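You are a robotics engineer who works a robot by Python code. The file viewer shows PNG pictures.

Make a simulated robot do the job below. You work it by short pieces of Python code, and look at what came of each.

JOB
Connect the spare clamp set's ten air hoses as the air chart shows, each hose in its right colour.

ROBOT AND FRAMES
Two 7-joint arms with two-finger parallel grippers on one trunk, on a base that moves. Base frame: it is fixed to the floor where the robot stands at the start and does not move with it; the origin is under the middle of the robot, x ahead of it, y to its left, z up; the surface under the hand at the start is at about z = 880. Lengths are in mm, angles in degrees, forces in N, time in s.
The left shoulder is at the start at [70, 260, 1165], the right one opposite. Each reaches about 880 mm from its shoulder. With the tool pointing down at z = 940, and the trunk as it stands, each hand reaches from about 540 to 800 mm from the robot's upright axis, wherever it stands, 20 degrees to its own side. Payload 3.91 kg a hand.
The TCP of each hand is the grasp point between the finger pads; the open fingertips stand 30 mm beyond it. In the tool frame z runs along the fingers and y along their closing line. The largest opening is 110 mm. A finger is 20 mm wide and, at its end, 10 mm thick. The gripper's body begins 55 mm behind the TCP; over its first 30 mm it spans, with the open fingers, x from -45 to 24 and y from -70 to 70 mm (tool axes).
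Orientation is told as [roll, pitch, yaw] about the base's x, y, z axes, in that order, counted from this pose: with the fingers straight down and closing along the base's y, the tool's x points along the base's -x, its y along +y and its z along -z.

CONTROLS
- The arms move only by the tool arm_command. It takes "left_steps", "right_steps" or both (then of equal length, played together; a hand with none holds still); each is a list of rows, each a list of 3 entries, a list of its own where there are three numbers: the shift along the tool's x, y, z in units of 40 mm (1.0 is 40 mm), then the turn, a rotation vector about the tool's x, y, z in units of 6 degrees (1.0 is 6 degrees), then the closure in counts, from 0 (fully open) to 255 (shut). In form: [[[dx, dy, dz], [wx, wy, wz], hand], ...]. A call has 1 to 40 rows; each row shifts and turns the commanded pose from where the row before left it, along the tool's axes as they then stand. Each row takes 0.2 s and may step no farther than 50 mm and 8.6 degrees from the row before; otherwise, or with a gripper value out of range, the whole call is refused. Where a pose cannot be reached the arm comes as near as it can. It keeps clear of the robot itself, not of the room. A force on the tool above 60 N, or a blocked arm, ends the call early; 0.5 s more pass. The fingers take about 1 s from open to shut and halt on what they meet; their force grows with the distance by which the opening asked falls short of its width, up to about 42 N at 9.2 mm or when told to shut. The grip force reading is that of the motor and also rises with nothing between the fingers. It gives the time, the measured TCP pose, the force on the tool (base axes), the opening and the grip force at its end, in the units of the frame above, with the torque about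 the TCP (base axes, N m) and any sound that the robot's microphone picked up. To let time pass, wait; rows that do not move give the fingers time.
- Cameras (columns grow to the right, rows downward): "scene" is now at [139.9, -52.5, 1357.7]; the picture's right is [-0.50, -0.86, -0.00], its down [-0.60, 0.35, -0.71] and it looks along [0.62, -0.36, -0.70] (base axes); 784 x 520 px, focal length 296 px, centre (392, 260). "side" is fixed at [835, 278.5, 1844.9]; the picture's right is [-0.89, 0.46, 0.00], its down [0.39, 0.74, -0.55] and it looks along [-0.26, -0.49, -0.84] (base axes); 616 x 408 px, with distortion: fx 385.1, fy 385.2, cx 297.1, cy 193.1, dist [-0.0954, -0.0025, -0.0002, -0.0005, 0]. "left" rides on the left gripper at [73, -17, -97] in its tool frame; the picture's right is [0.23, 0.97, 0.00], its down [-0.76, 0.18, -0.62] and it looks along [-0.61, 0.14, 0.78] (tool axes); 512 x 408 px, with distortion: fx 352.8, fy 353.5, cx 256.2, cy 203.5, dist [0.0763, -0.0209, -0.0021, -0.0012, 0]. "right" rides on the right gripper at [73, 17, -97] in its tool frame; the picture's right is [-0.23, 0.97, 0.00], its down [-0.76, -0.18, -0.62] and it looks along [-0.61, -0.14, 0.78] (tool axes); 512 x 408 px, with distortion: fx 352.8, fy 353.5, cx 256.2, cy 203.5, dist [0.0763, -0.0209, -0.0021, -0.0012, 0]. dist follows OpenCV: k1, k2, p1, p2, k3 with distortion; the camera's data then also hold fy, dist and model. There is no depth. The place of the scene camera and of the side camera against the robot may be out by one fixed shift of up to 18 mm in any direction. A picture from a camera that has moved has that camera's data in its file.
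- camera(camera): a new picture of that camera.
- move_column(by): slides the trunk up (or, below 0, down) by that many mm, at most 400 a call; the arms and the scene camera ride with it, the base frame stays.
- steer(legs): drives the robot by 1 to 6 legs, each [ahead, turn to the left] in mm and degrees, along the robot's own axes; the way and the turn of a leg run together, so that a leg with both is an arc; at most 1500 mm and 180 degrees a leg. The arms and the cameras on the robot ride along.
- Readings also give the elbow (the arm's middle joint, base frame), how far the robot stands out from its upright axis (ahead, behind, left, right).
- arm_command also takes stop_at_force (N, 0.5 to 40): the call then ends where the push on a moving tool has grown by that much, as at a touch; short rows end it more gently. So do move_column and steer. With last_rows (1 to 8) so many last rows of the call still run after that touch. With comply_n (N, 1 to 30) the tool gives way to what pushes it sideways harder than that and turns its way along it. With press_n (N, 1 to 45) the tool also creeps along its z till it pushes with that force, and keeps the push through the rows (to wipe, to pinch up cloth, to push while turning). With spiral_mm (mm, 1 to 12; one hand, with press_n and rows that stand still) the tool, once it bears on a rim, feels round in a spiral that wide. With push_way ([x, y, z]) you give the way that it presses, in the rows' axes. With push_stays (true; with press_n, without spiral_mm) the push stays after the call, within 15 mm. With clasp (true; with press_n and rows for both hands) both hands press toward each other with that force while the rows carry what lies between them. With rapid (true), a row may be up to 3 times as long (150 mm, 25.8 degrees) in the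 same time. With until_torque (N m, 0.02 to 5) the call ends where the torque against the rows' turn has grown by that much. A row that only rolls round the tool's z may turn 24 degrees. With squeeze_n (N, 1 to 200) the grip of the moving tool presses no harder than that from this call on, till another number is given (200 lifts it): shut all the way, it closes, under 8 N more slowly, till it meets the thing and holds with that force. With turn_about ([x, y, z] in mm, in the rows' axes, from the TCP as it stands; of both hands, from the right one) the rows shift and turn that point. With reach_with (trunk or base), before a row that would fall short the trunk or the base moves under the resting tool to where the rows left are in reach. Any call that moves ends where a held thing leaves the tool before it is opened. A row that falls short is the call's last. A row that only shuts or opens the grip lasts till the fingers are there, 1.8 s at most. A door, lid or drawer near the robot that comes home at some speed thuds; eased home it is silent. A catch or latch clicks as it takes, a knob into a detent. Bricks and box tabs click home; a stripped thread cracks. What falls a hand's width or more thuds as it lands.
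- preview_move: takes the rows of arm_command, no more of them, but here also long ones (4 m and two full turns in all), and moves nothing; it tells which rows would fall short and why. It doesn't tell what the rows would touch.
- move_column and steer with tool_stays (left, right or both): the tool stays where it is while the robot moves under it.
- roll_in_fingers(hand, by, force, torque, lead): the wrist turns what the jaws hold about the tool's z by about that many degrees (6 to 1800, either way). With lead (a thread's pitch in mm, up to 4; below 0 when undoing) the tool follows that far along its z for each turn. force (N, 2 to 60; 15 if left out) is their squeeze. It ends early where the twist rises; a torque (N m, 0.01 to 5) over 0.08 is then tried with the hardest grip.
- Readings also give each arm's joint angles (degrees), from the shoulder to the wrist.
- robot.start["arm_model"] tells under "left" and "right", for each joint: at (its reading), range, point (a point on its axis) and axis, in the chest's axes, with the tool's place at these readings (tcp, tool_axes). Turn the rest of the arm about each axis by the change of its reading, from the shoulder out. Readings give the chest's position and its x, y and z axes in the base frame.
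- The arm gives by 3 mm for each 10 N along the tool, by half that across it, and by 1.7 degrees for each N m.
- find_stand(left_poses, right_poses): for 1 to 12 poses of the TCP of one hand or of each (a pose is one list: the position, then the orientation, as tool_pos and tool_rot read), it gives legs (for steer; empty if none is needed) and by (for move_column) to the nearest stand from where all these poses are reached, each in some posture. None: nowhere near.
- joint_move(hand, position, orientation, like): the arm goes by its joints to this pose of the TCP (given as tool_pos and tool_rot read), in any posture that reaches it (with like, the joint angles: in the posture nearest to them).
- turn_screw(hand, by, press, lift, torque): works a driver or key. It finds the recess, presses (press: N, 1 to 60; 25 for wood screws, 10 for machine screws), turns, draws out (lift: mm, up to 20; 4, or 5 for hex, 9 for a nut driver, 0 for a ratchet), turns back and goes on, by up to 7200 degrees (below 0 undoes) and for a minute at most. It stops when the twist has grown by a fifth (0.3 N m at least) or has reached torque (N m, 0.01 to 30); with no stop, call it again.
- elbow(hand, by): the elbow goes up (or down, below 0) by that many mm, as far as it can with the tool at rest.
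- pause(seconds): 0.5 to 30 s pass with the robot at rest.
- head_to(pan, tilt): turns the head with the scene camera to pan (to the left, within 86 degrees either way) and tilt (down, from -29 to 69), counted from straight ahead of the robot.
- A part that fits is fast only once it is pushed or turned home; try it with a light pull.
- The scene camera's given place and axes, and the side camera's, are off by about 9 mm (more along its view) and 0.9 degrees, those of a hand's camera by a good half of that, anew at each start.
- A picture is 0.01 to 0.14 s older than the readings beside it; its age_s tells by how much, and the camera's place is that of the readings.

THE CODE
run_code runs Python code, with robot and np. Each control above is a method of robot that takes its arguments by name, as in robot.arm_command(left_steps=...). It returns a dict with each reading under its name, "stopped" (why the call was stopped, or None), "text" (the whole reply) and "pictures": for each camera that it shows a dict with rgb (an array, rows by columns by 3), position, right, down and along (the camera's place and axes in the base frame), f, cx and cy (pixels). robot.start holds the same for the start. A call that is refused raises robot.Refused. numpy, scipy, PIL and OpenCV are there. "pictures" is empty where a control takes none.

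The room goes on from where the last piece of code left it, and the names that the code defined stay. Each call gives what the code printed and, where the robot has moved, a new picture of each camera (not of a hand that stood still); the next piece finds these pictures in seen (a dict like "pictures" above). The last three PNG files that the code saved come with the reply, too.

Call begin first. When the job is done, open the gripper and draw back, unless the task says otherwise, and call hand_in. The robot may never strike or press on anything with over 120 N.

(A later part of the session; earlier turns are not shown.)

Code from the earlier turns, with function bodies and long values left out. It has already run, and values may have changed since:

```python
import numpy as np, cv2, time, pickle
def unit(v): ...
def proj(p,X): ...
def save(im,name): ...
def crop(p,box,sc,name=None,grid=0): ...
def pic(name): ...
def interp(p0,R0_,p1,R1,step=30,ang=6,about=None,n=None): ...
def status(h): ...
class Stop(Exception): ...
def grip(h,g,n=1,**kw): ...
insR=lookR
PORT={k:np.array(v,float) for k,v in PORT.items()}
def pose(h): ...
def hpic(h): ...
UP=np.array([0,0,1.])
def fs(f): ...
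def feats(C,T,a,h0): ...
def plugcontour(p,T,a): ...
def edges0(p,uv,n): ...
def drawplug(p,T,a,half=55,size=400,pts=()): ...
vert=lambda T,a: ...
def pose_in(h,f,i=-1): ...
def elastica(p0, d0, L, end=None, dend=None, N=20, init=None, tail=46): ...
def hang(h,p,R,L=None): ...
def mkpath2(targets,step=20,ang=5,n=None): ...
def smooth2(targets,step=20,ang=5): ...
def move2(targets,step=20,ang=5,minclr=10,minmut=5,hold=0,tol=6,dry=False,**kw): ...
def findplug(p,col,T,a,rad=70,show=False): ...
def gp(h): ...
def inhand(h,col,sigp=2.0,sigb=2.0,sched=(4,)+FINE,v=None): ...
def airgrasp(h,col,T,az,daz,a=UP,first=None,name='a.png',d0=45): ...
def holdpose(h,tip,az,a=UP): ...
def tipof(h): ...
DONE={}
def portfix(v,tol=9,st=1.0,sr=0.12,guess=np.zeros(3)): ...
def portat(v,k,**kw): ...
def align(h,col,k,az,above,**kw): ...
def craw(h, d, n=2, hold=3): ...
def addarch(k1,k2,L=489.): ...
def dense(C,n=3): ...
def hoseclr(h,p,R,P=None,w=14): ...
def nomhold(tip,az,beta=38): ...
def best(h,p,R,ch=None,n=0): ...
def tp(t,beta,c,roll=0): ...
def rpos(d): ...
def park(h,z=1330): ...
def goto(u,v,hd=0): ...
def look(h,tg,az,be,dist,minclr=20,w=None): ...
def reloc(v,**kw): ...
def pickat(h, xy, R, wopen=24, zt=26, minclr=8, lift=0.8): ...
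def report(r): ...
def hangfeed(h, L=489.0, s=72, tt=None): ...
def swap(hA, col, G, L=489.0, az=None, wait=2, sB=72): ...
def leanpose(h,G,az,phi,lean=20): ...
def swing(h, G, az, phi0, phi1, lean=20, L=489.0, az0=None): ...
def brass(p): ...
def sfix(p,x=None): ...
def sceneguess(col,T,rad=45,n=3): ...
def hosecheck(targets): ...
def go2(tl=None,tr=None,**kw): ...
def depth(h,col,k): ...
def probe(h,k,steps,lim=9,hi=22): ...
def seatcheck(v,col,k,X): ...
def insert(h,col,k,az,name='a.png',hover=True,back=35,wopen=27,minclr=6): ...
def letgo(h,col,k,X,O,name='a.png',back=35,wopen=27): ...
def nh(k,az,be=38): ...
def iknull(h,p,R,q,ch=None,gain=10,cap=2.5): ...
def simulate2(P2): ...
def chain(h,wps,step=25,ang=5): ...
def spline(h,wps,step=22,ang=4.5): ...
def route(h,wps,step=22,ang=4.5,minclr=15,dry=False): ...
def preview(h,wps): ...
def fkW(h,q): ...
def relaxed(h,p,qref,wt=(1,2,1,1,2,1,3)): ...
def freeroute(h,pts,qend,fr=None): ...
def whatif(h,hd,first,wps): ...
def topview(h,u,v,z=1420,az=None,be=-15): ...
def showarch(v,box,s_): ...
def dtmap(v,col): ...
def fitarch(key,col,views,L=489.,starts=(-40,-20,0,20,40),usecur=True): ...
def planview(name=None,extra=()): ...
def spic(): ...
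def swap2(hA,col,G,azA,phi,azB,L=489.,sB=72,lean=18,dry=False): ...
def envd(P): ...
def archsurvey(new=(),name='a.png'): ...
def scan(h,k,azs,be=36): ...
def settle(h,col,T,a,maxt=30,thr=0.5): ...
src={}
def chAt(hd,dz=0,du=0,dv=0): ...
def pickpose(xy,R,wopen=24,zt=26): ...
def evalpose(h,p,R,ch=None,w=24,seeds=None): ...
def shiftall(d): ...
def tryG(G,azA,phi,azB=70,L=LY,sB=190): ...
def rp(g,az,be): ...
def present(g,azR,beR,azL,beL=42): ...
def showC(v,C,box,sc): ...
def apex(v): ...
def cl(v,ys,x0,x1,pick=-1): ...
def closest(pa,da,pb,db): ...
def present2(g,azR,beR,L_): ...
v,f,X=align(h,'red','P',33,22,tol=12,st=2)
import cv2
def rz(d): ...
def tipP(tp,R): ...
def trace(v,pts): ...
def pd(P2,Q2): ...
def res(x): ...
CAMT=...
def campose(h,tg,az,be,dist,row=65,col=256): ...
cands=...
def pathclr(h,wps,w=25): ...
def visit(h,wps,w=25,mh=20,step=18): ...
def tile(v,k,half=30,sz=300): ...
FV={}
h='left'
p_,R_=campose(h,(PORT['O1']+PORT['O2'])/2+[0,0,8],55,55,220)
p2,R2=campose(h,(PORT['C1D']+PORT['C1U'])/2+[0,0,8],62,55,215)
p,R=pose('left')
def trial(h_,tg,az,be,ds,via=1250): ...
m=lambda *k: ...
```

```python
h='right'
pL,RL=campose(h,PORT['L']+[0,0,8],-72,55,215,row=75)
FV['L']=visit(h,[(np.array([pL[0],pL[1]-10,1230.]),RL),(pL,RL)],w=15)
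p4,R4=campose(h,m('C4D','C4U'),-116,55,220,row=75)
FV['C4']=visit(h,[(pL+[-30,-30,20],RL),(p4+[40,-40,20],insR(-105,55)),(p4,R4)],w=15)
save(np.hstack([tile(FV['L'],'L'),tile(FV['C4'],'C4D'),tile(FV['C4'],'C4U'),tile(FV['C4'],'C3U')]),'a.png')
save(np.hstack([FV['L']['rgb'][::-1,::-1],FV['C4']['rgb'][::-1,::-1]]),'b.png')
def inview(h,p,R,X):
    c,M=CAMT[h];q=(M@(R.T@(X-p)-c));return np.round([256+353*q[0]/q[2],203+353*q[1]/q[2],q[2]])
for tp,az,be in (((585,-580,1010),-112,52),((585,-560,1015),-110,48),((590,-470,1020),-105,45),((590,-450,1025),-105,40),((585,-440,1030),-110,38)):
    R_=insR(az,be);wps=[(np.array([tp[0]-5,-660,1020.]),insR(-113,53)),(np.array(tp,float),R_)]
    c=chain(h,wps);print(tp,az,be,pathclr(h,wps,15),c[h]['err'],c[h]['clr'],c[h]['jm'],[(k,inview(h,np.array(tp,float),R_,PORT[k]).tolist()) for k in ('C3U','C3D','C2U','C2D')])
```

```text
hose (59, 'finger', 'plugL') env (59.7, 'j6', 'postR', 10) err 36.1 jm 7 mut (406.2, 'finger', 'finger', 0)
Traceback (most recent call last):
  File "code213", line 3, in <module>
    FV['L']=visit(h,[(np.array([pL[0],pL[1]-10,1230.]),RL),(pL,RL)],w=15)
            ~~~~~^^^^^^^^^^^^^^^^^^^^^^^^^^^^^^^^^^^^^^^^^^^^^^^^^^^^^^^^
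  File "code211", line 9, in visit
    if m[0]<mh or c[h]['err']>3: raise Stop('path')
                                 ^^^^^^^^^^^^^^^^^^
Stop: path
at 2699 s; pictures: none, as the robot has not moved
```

```python
h='right'
pL,RL=campose(h,PORT['L']+[0,0,8],-88,55,215,row=75)
FV['L']=visit(h,[(np.array([pL[0]-20,pL[1]-5,1220.]),insR(-92,50)),(pL,RL)],w=15)
p4,R4=campose(h,m('C4D','C4U'),-116,55,220,row=75)
FV['C4']=visit(h,[(pL+[-30,-25,20],RL),(p4+[40,-40,20],insR(-105,55)),(p4,R4)],w=15)
save(np.hstack([tile(FV['L'],'L'),tile(FV['C4'],'C4D'),tile(FV['C4'],'C4U'),tile(FV['C4'],'C3U')]),'a.png')
save(np.hstack([FV['L']['rgb'][::-1,::-1],FV['C4']['rgb'][::-1,::-1]]),'b.png')
def inview(h,p,R,X):
    c,M=CAMT[h];q=(M@(R.T@(X-p)-c));return np.round([256+353*q[0]/q[2],203+353*q[1]/q[2],q[2]])
for tp,az,be in (((585,-580,1010),-112,52),((585,-560,1015),-110,48),((590,-470,1020),-105,45),((590,-450,1025),-105,40),((585,-440,1030),-110,38)):
    R_=insR(az,be);wps=[(np.array([tp[0]-5,-660,1020.]),insR(-113,53)),(np.array(tp,float),R_)]
    c=chain(h,wps);print(tp,az,be,pathclr(h,wps,15),c[h]['err'],c[h]['clr'],c[h]['jm'],[(k,inview(h,np.array(tp,float),R_,PORT[k]).tolist()) for k in ('C3U','C3D','C2U','C2D')])
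```

```text
hose (59, 'finger', 'plugL') env (82.2, 'j6', 'mailer', 19) err 0.2 jm 25 mut (406.1, 'finger', 'finger', 0)
  hose (42, 'finger', '3B-C4U') env (57.2, 'j6', 'mailer', 1) err 0.1 jm 27 mut (528.1, 'upper', 'upper', 0)
(585, -580, 1010) -112 52 (34, 'finger', '3A-C4D') 0 (76.3, 'body', 'levers', 5) 25 [('C3U', [209.0, 86.0, 224.0]), ('C3D', [252.0, 101.0, 271.0]), ('C2U', [294.0, 114.0, 340.0]), ('C2D', [314.0, 121.0, 387.0])]
(585, -560, 1015) -110 48 (36, 'finger', '3A-C4D') 0 (82.2, 'body', 'levers', 6) 23 [('C3U', [186.0, 84.0, 211.0]), ('C3D', [234.0, 105.0, 259.0]), ('C2U', [280.0, 124.0, 330.0]), ('C2D', [301.0, 134.0, 377.0])]
(590, -470, 1020) -105 45 (12, 'body', '3A-C4D') 0 (84.1, 'body', 'levers', 6) 22 [('C3U', [35.0, -7.0, 128.0]), ('C3D', [140.0, 57.0, 178.0]), ('C2U', [220.0, 105.0, 251.0]), ('C2D', [252.0, 124.0, 301.0])]
(590, -450, 1025) -105 40 (12, 'body', '3A-C4D') 0 (86.3, 'body', 'levers', 3) 20 [('C3U', [-6.0, -46.0, 119.0]), ('C3D', [118.0, 42.0, 168.0]), ('C2U', [209.0, 106.0, 240.0]), ('C2D', [245.0, 131.0, 289.0])]
(585, -440, 1030) -110 38 (23, 'body', '4B-C3U') 0 (90.8, 'body', 'levers', 3) 18 [('C3U', [-28.0, -46.0, 124.0]), ('C3D', [106.0, 38.0, 170.0]), ('C2U', [208.0, 102.0, 239.0]), ('C2D', [250.0, 128.0, 285.0])]
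at 2714 s; pictures: scene, right, side, a.png, b.png
```

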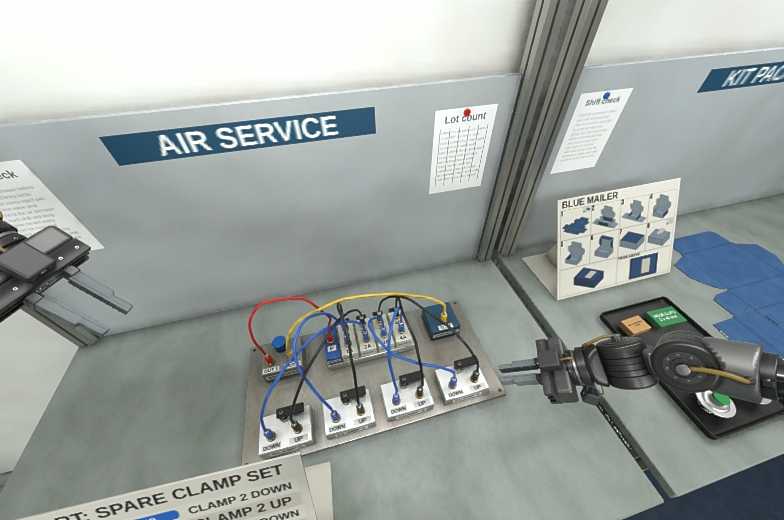

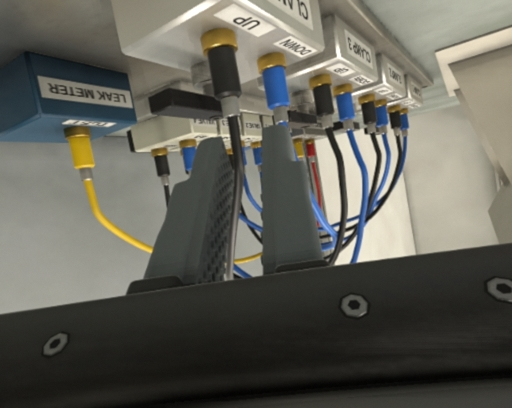

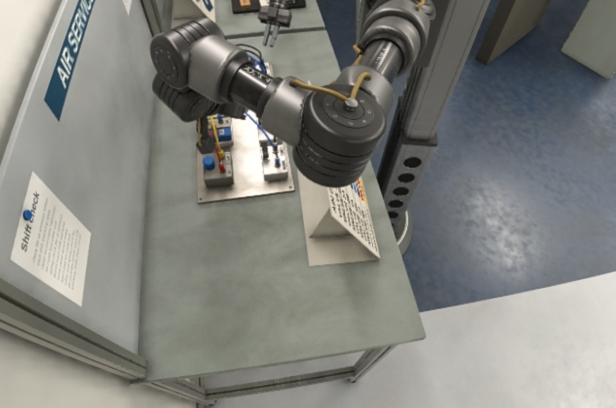

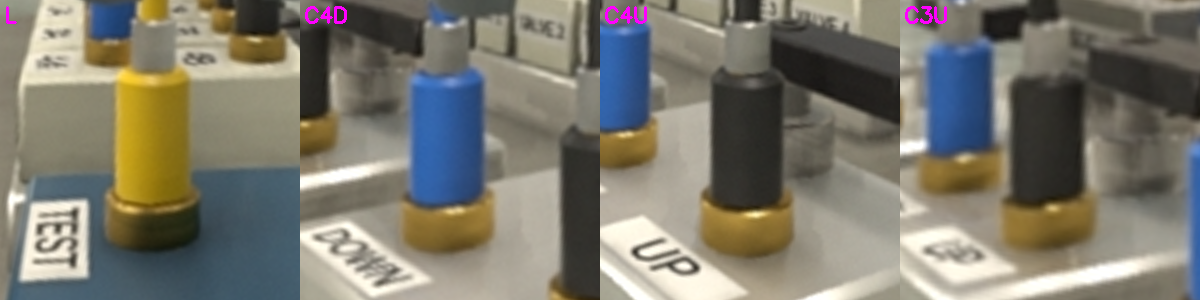

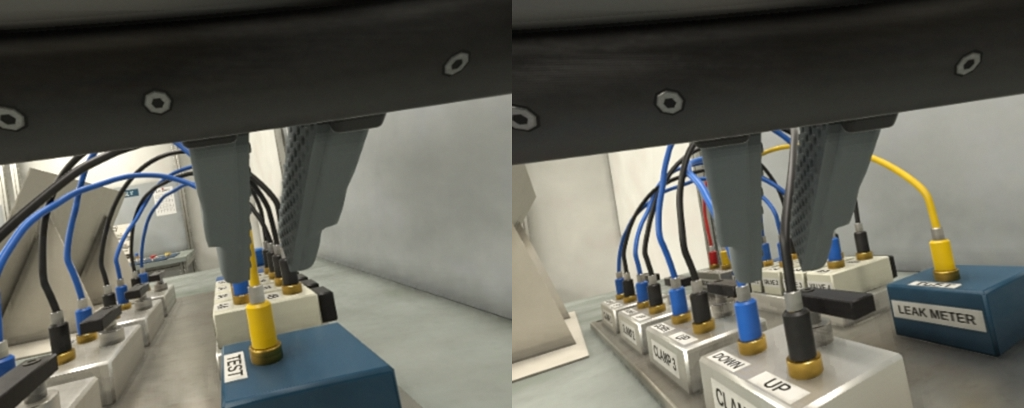

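```python
w0=(np.array([570,-665,1020.]),insR(-115,53));w1=(np.array([570,-560,1018.]),insR(-120,52));w2=(np.array([565,-445,1018.]),insR(-118,50))
for ws in ([w0,w1],[w0,w1,w2]):
    c=chain(h,ws);print(pathclr(h,ws,15),c[h]['err'],c[h]['clr'],c[h]['jm'],[(k,inview(h,*ws[-1],PORT[k]).tolist()) for k in ('C3U','C3D','C2U','C2D')])
FV['C3']=visit(h,[w0,w1],w=15,step=12)
FV['C2']=visit(h,[w2],w=15,step=12,mh=25)
save(np.hstack([tile(FV['C3'],'C3U'),tile(FV['C3'],'C3D'),tile(FV['C2'],'C2U'),tile(FV['C2'],'C2D')]),'a.png')
save(np.hstack([FV['C3']['rgb'][::-1,::-1],FV['C2']['rgb'][::-1,::-1]]),'b.png')
```

```text
(43, 'finger', '3B-C4U') 0 (97.3, 'body', 'levers', 0) 18 [('C3U', [190.0, 74.0, 219.0]), ('C3D', [245.0, 87.0, 261.0]), ('C2U', [300.0, 100.0, 325.0]), ('C2D', [327.0, 107.0, 367.0])]
(43, 'body', '4B-C3U') 0 (97.3, 'body', 'levers', 0) 17 [('C3U', [-54.0, 21.0, 131.0]), ('C3D', [88.0, 59.0, 174.0]), ('C2U', [203.0, 90.0, 239.0]), ('C2D', [251.0, 102.0, 283.0])]
  hose (43, 'finger', '3B-C4U') env (97.3, 'body', 'levers', 0) err 0 jm 18 mut (549.3, 'finger', 'finger', 7)
  hose (43, 'body', '4B-C3U') env (99.7, 'body', 'levers', 0) err 0 jm 17 mut (457.9, 'finger', 'body', 4)
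at 2724 s; pictures: scene, right, side, a.png, b.png
```

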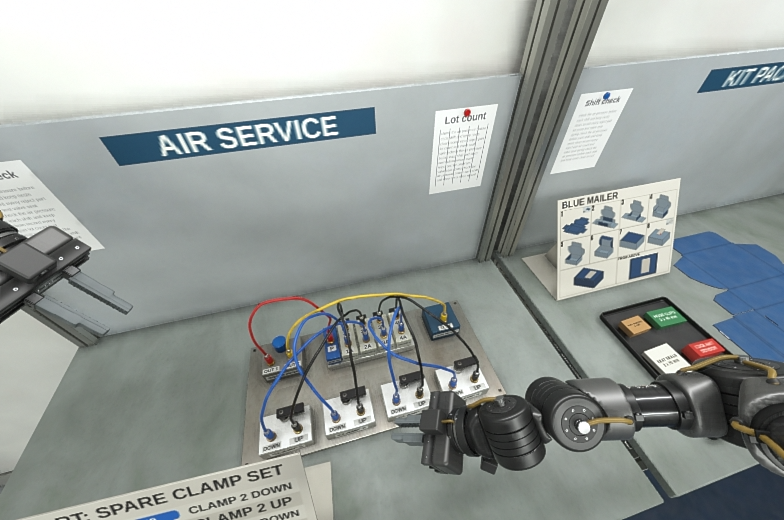

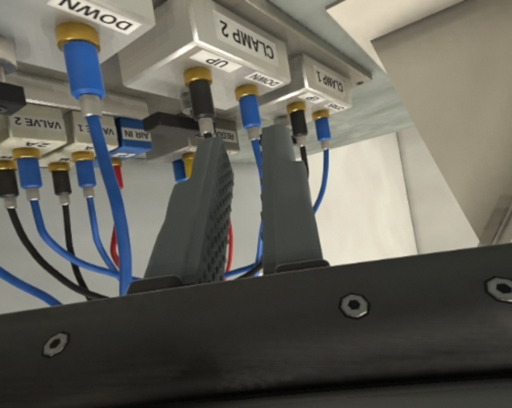

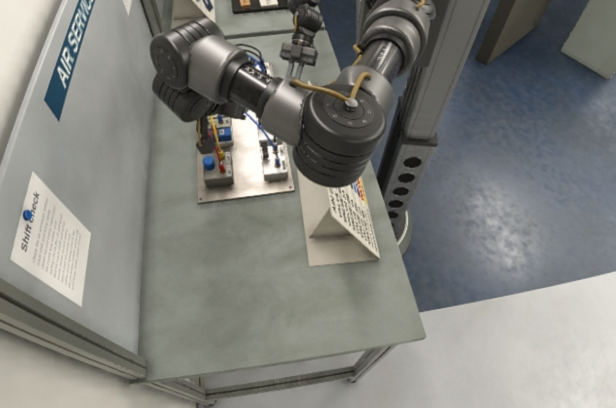

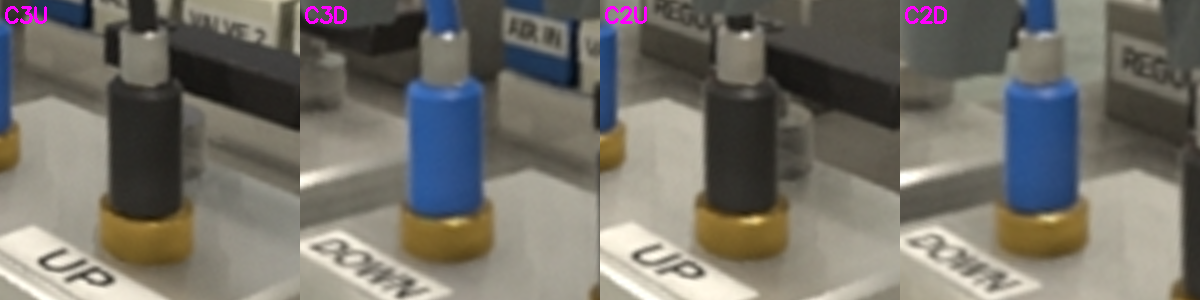

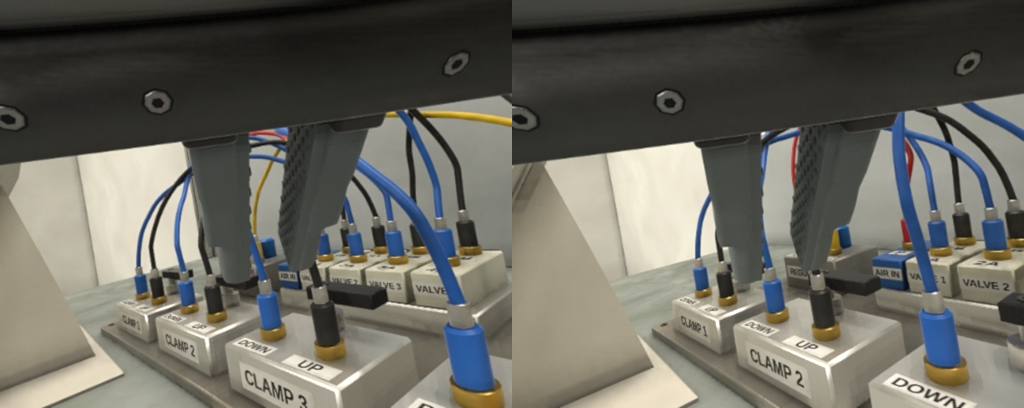

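```python
FV['P22']=v
FV['M']=visit(h,[(np.array([560,-540,1030.]),insR(-128,55))],w=15,step=12,mh=25)
def rect(v,k,s=6,hw=16,z0=-16,z1=42,tag=None):
    X=PORT[k];d=X-v['position'];e=np.degrees(np.arctan2(-d[2],np.hypot(*d[:2])));d[2]=0;d=unit(d);rt=np.cross(d,UP)
    a,b=np.meshgrid(np.arange(-hw,hw,1/s),np.arange(z1,z0,-1/s));P3=X+a[...,None]*rt+b[...,None]*UP-d*8
    uv=proj(v,P3.reshape(-1,3)).reshape(*a.shape,2).astype(np.float32);o=cv2.remap(v['rgb'],uv[...,0],uv[...,1],cv2.INTER_CUBIC)
    cv2.putText(o,tag or k,(3,18),0,0.6,(255,0,255),2);cv2.putText(o,f'{e:.0f}d {np.linalg.norm(X-v["position"]):.0f}',(3,38),0,0.45,(255,0,255),1);return o
r1=[rect(FV[a],k) for a,k in (('O','O1'),('O','O2'),('C1','C1D'),('C1','C1U'),('C2','C2D'),('C2','C2U'),('C3','C3D'),('C3','C3U'))]
r2=[rect(FV[a],k) for a,k in (('C4','C4D'),('C4','C4U'),('L','L'),('O','P'),('P22','1A'),('P22','1B'),('P22','2A'),('P22','2B'))]
r3=[rect(FV[a],k) for a,k in (('P22','3B'),('P22','4B'),('L','4B'),('M','4A'),('M','3A'),('C3','3A'),('C2','2A'),('C2','1A'))]
save(np.vstack([np.hstack(r) for r in (r1,r2,r3)]),'a.png')
```

```text
hose (49, 'body', '3A-C4D') env (106.6, 'body', 'levers', 0) err 0 jm 14 mut (476.7, 'finger', 'body', 0)
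at 2727 s; pictures: scene, right, side, a.png
```

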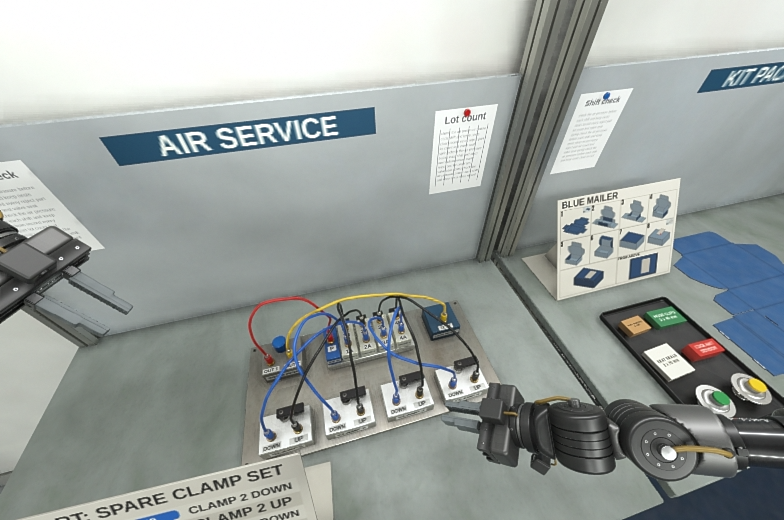

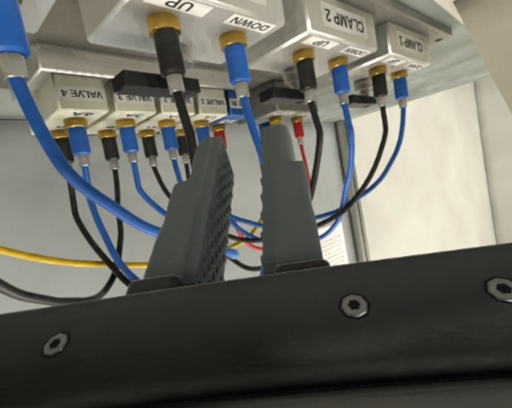

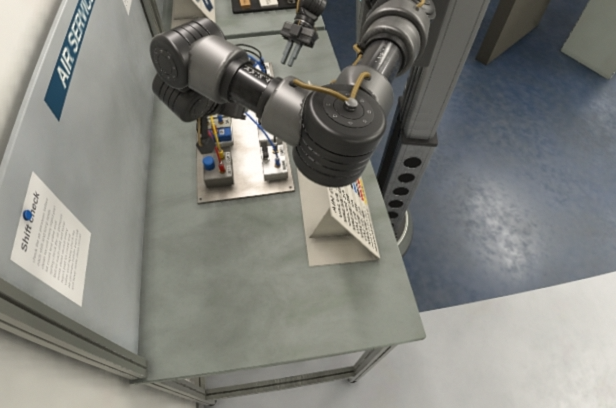

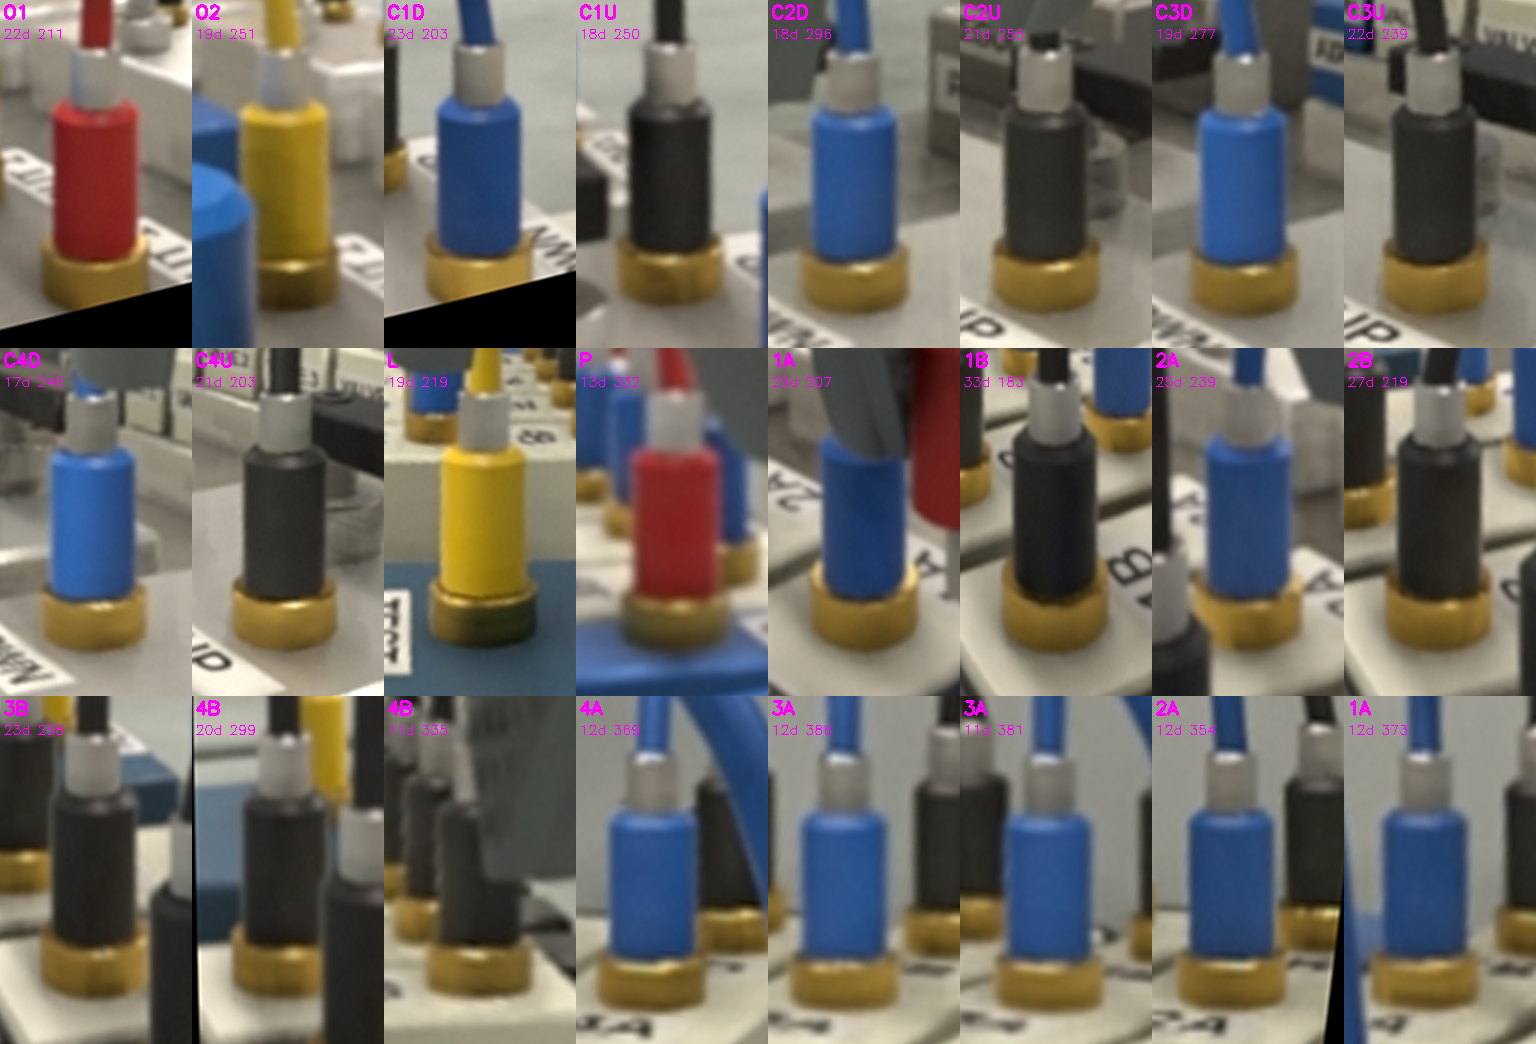

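```python
p,R=pose('right')
visit('right',[(np.array([570,-660,1070.]),insR(-115,52)),(np.array([700,-700,1260.]),insR(-100,45))],w=15)
h='left'
p2,R2=campose(h,PORT['C1D']+[0,0,8],64,60,195,row=90,col=270)
print(p2)
FV['C1b']=visit(h,[(p2+[25,40,150],insR(62,50)),(p2+[10,25,20],R2),(p2,R2)],step=15)
save(np.hstack([rect(FV['C1b'],'C1D',s=10),rect(FV['C1b'],'C1U',s=10),rect(FV['C2'],'C1D',s=10),rect(FV['C2'],'C1U',s=10)]),'a.png')
```

```text
hose (55, 'finger', '3A-C4D') env (122.9, 'body', 'levers', 0) err 0 jm 14 mut (541.4, 'finger', 'finger', 0)
[ 677.07 -112.09  989.62]
  hose (40, 'finger', 'plugC1D') env (73.1, 'cam', 'table', 14) err 0 jm 8 mut (562.8, 'upper', 'upper', 14)
at 2742 s; pictures: scene, right, left, side, a.png
```

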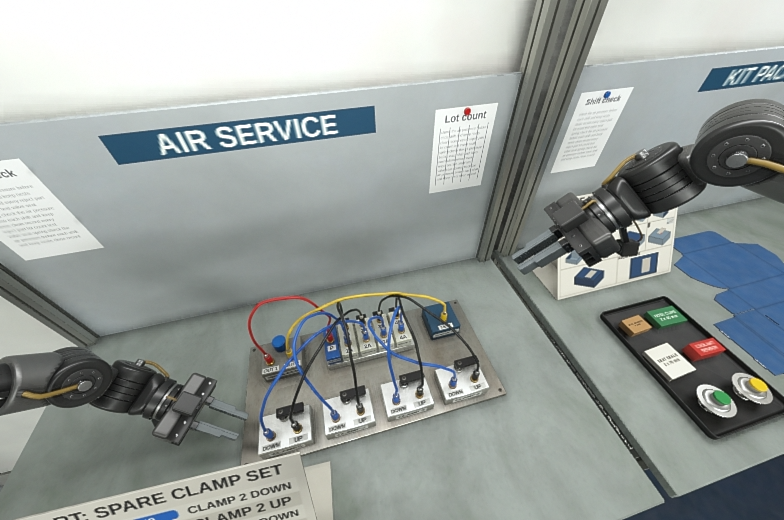

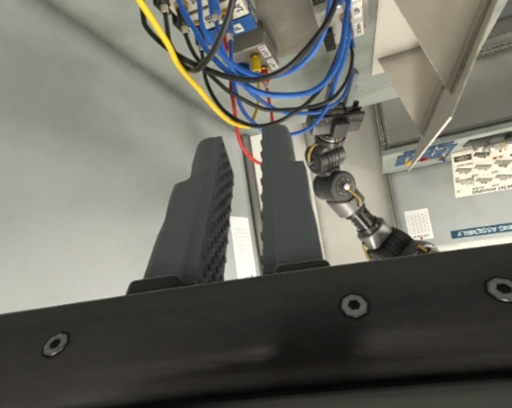

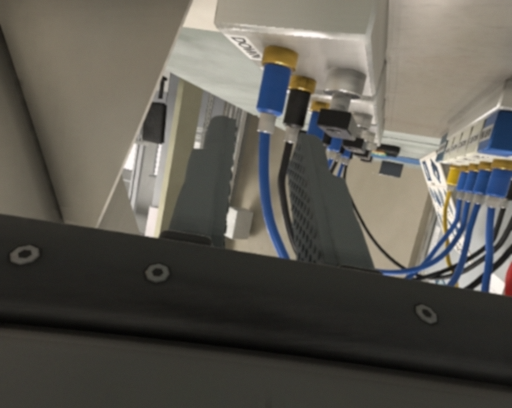

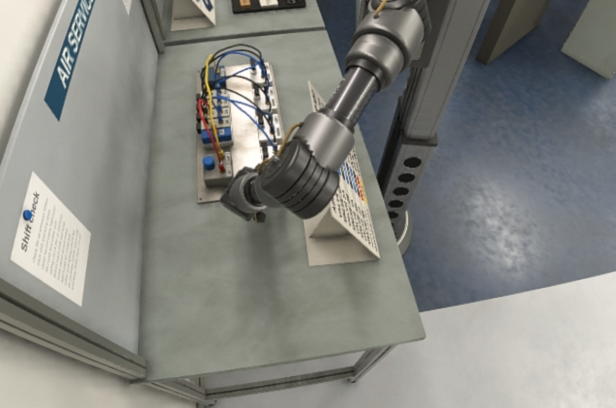

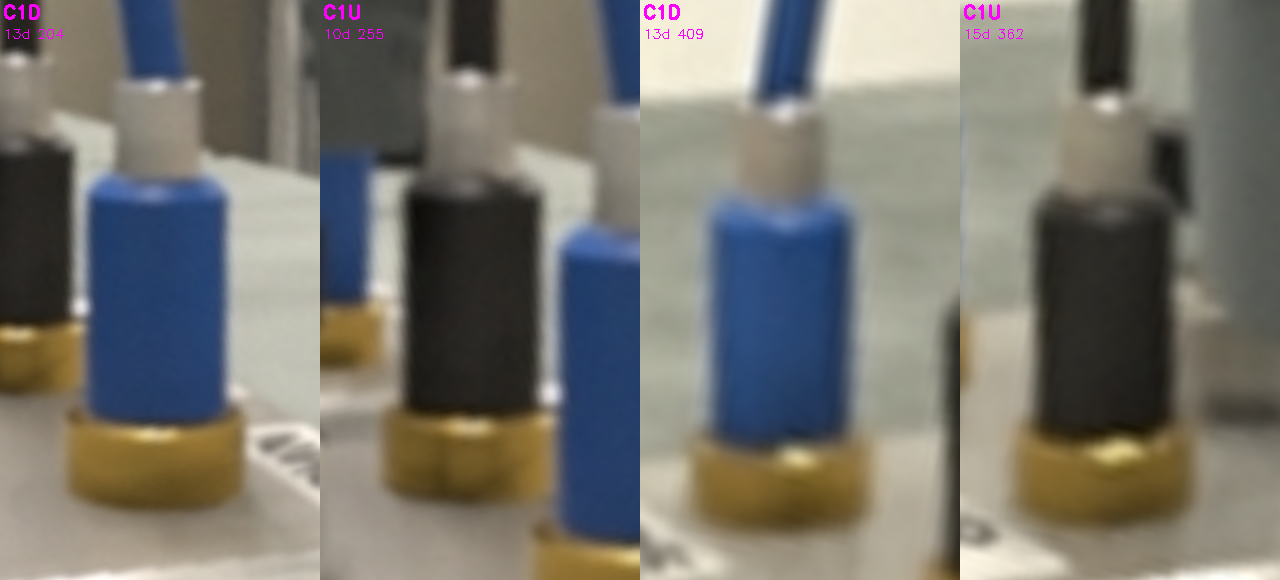

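```python
p,R=pose('left')
visit('left',[(p+[12,30,25],R),(p+[35,50,160],insR(62,50)),(np.array([770,-60,1290.]),insR(62,45))],step=15)
s0=spic();print(s0['along'],s0['position'])
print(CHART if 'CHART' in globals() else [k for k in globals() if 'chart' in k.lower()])
r=robot.head_to(pan=62,tilt=52)
s1=pic('scene');save(s1['rgb'],'a.png')
```

```text
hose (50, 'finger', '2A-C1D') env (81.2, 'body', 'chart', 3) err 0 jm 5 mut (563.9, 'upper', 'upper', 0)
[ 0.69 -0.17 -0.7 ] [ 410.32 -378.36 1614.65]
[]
at 2752 s; pictures: scene, left, side, a.png
```

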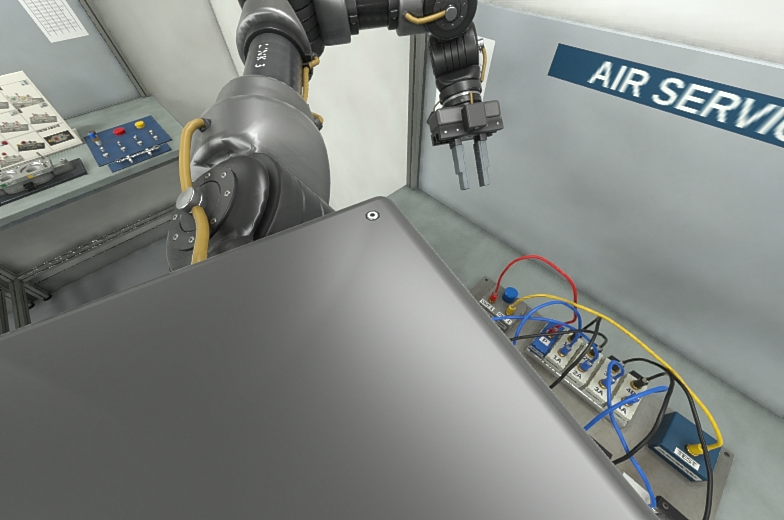

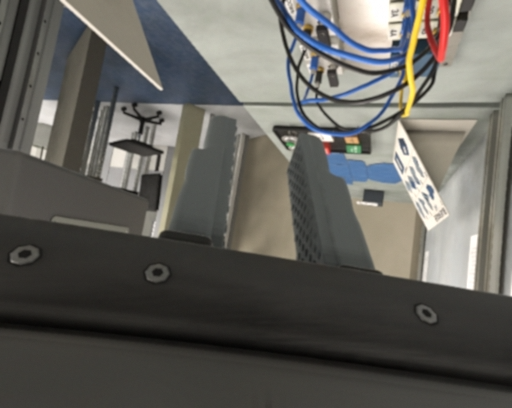

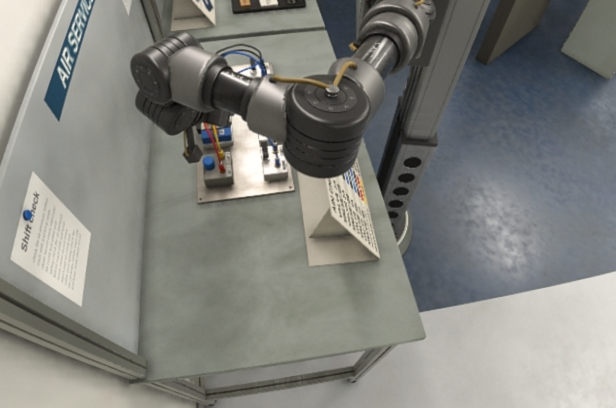

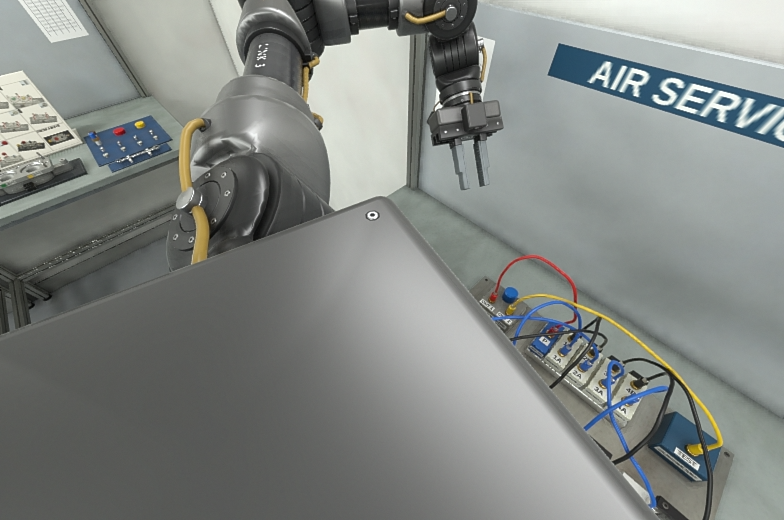

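```python
r=robot.head_to(pan=0,tilt=45)
grip('left',0,n=6);grip('right',0,n=6)
print(status('left'));print(status('right'))
st=robot.start['pictures'];print(st.keys())
save(st['scene']['rgb'],'a.png')
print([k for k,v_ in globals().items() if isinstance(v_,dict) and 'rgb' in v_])
print(src['drive'][1])
```

```text
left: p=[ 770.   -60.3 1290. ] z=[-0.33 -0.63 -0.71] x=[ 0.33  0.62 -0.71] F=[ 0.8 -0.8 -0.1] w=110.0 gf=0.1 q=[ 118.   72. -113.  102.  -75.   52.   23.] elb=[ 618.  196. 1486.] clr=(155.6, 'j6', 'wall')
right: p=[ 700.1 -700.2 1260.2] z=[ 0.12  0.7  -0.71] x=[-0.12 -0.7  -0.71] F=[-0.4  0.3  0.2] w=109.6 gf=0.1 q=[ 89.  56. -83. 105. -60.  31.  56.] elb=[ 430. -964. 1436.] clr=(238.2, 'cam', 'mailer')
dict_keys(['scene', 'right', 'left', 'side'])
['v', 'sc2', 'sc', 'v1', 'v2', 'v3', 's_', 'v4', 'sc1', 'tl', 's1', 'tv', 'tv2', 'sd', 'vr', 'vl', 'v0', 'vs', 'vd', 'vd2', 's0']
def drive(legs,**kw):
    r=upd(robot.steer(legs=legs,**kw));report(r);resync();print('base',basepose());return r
at 2758 s; pictures: scene, right, left, side, a.png
```

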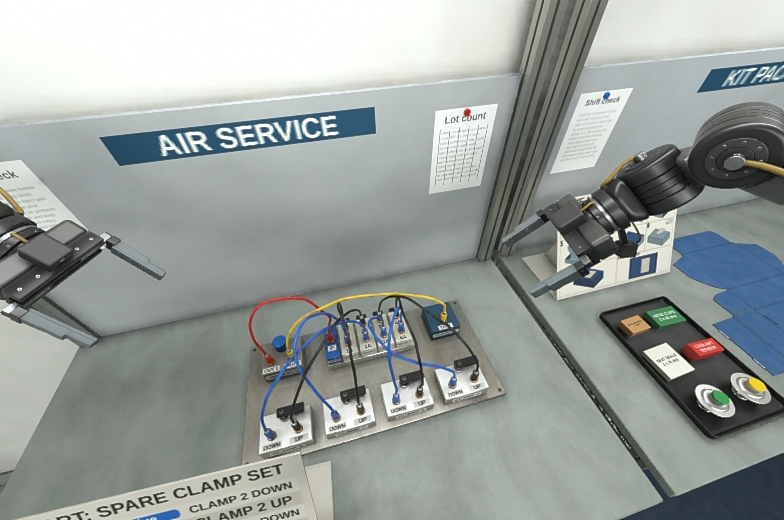

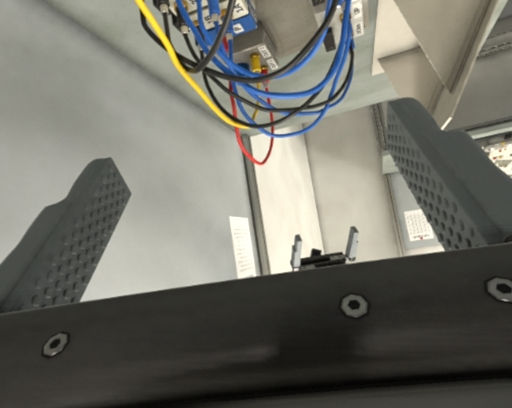

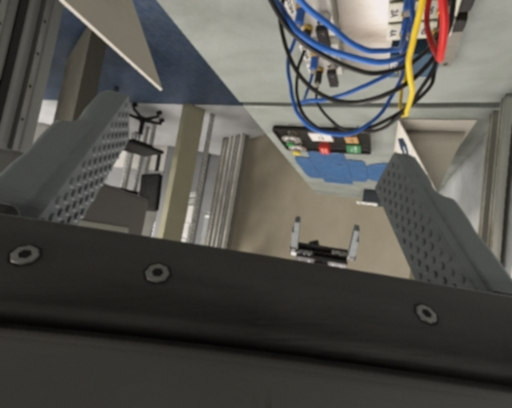

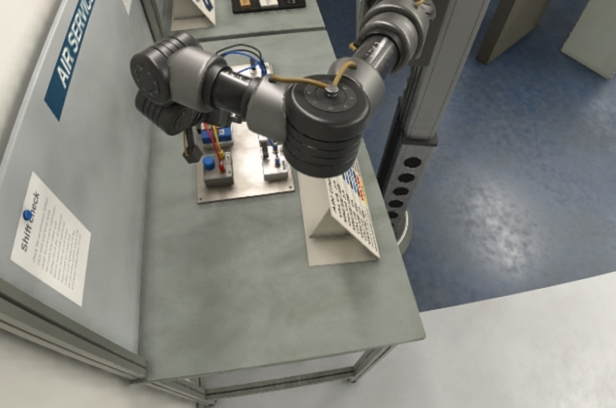

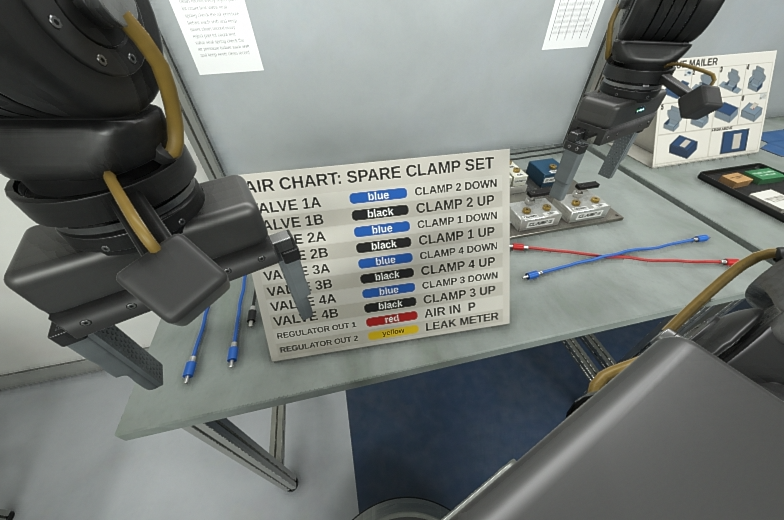

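```python
robot.pause(seconds=10)
s2=pic('scene');crop(s2,(230,280,520,470),5,'a.png')
d2=pic('side');save(np.hstack([st['side']['rgb'],d2['rgb']]),'b.png')
print(DONE,len(DONE))
```

```text
{'2A': 'blue', 'C1D': 'blue', '1A': 'blue', 'C2D': 'blue', 'C4D': 'blue', '3A': 'blue', 'C3D': 'blue', '4A': 'blue', '4B': 'black', 'C3U': 'black', '3B': 'black', 'C4U': 'black', 'C1U': 'black', '2B': 'black', '1B': 'black', 'C2U': 'black', 'L': 'yellow', 'O2': 'yellow', 'O1': 'red', 'P': 'red'} 20
at 2768 s; pictures: scene, side, a.png, b.png
```

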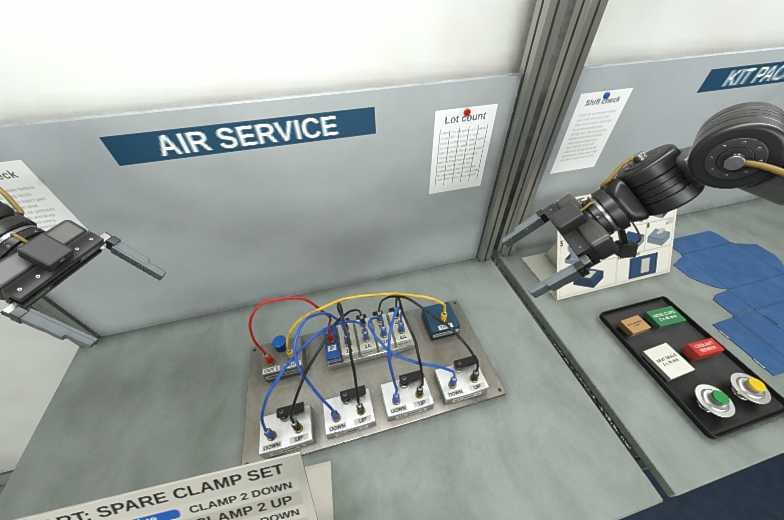

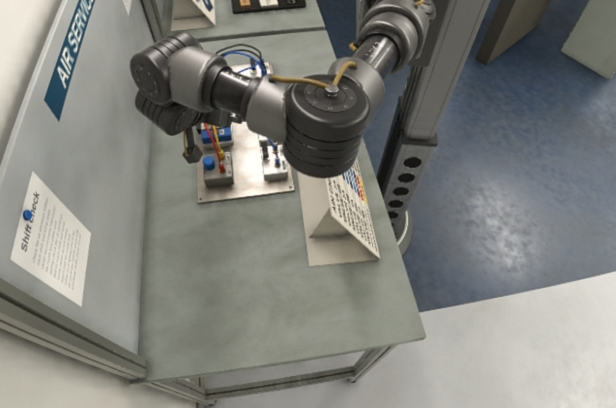

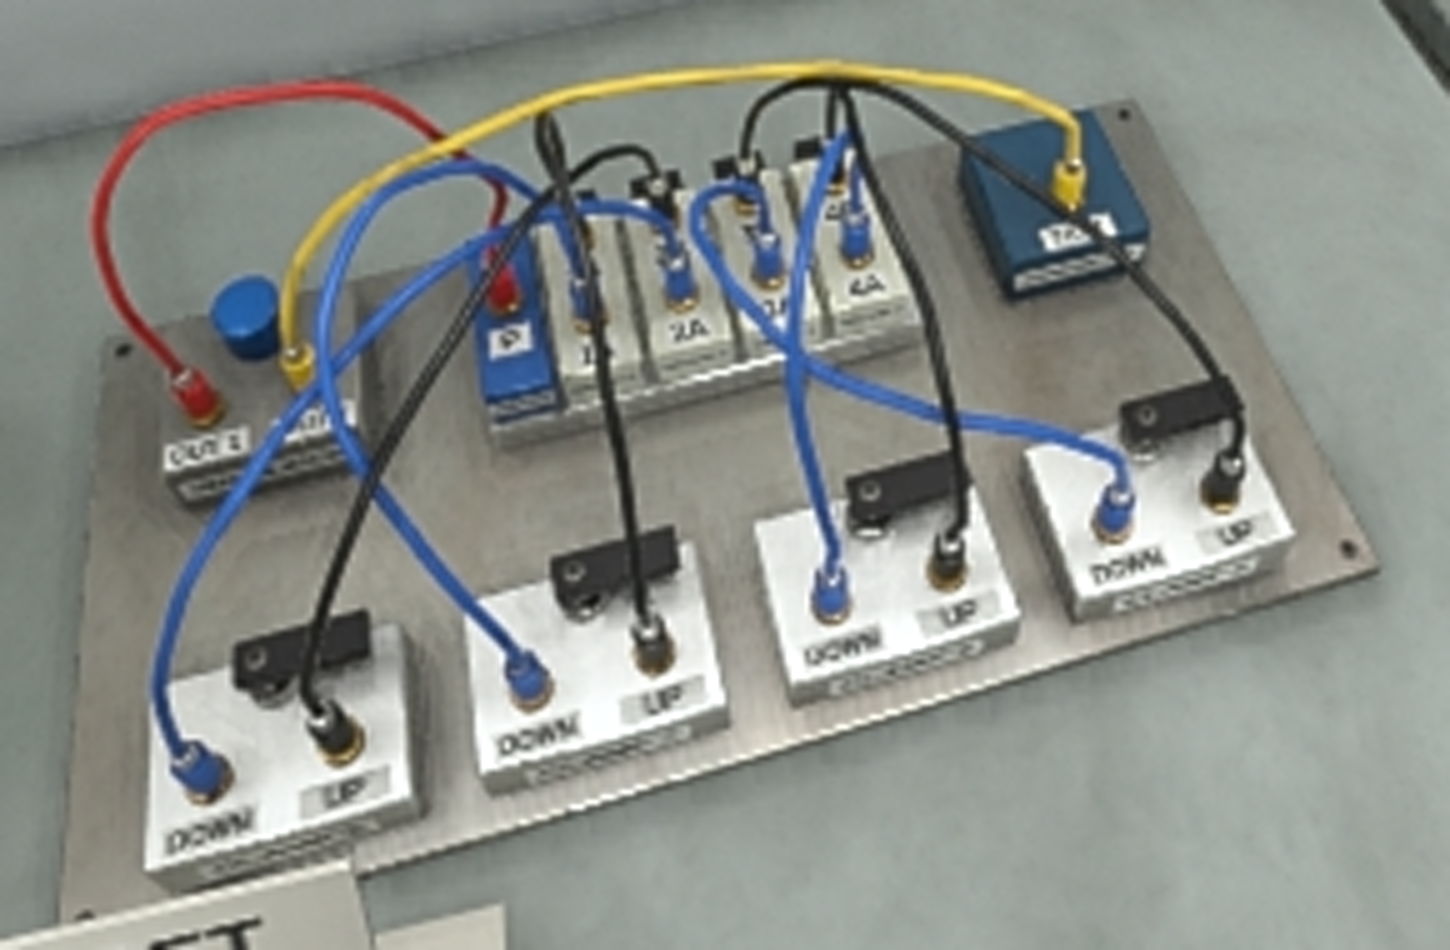

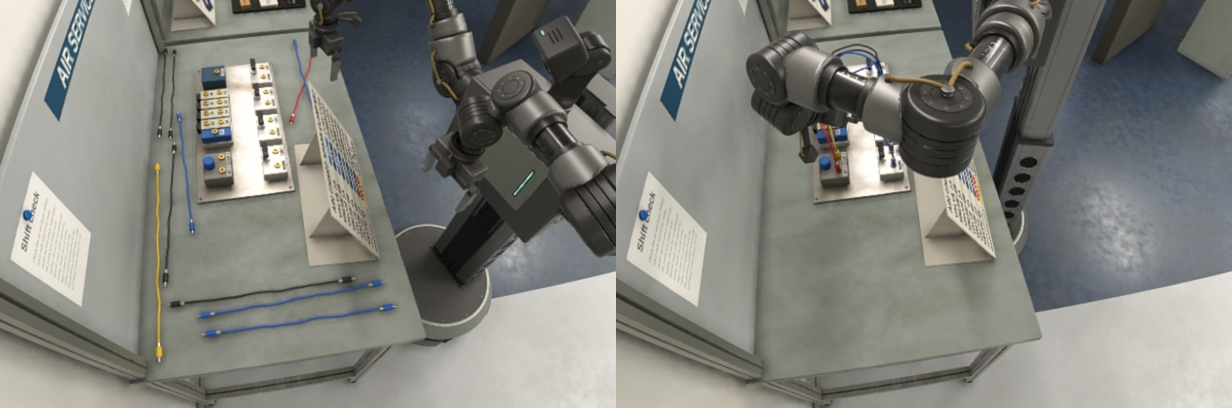

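Request:
hand_in()

```text
Handed in.
```

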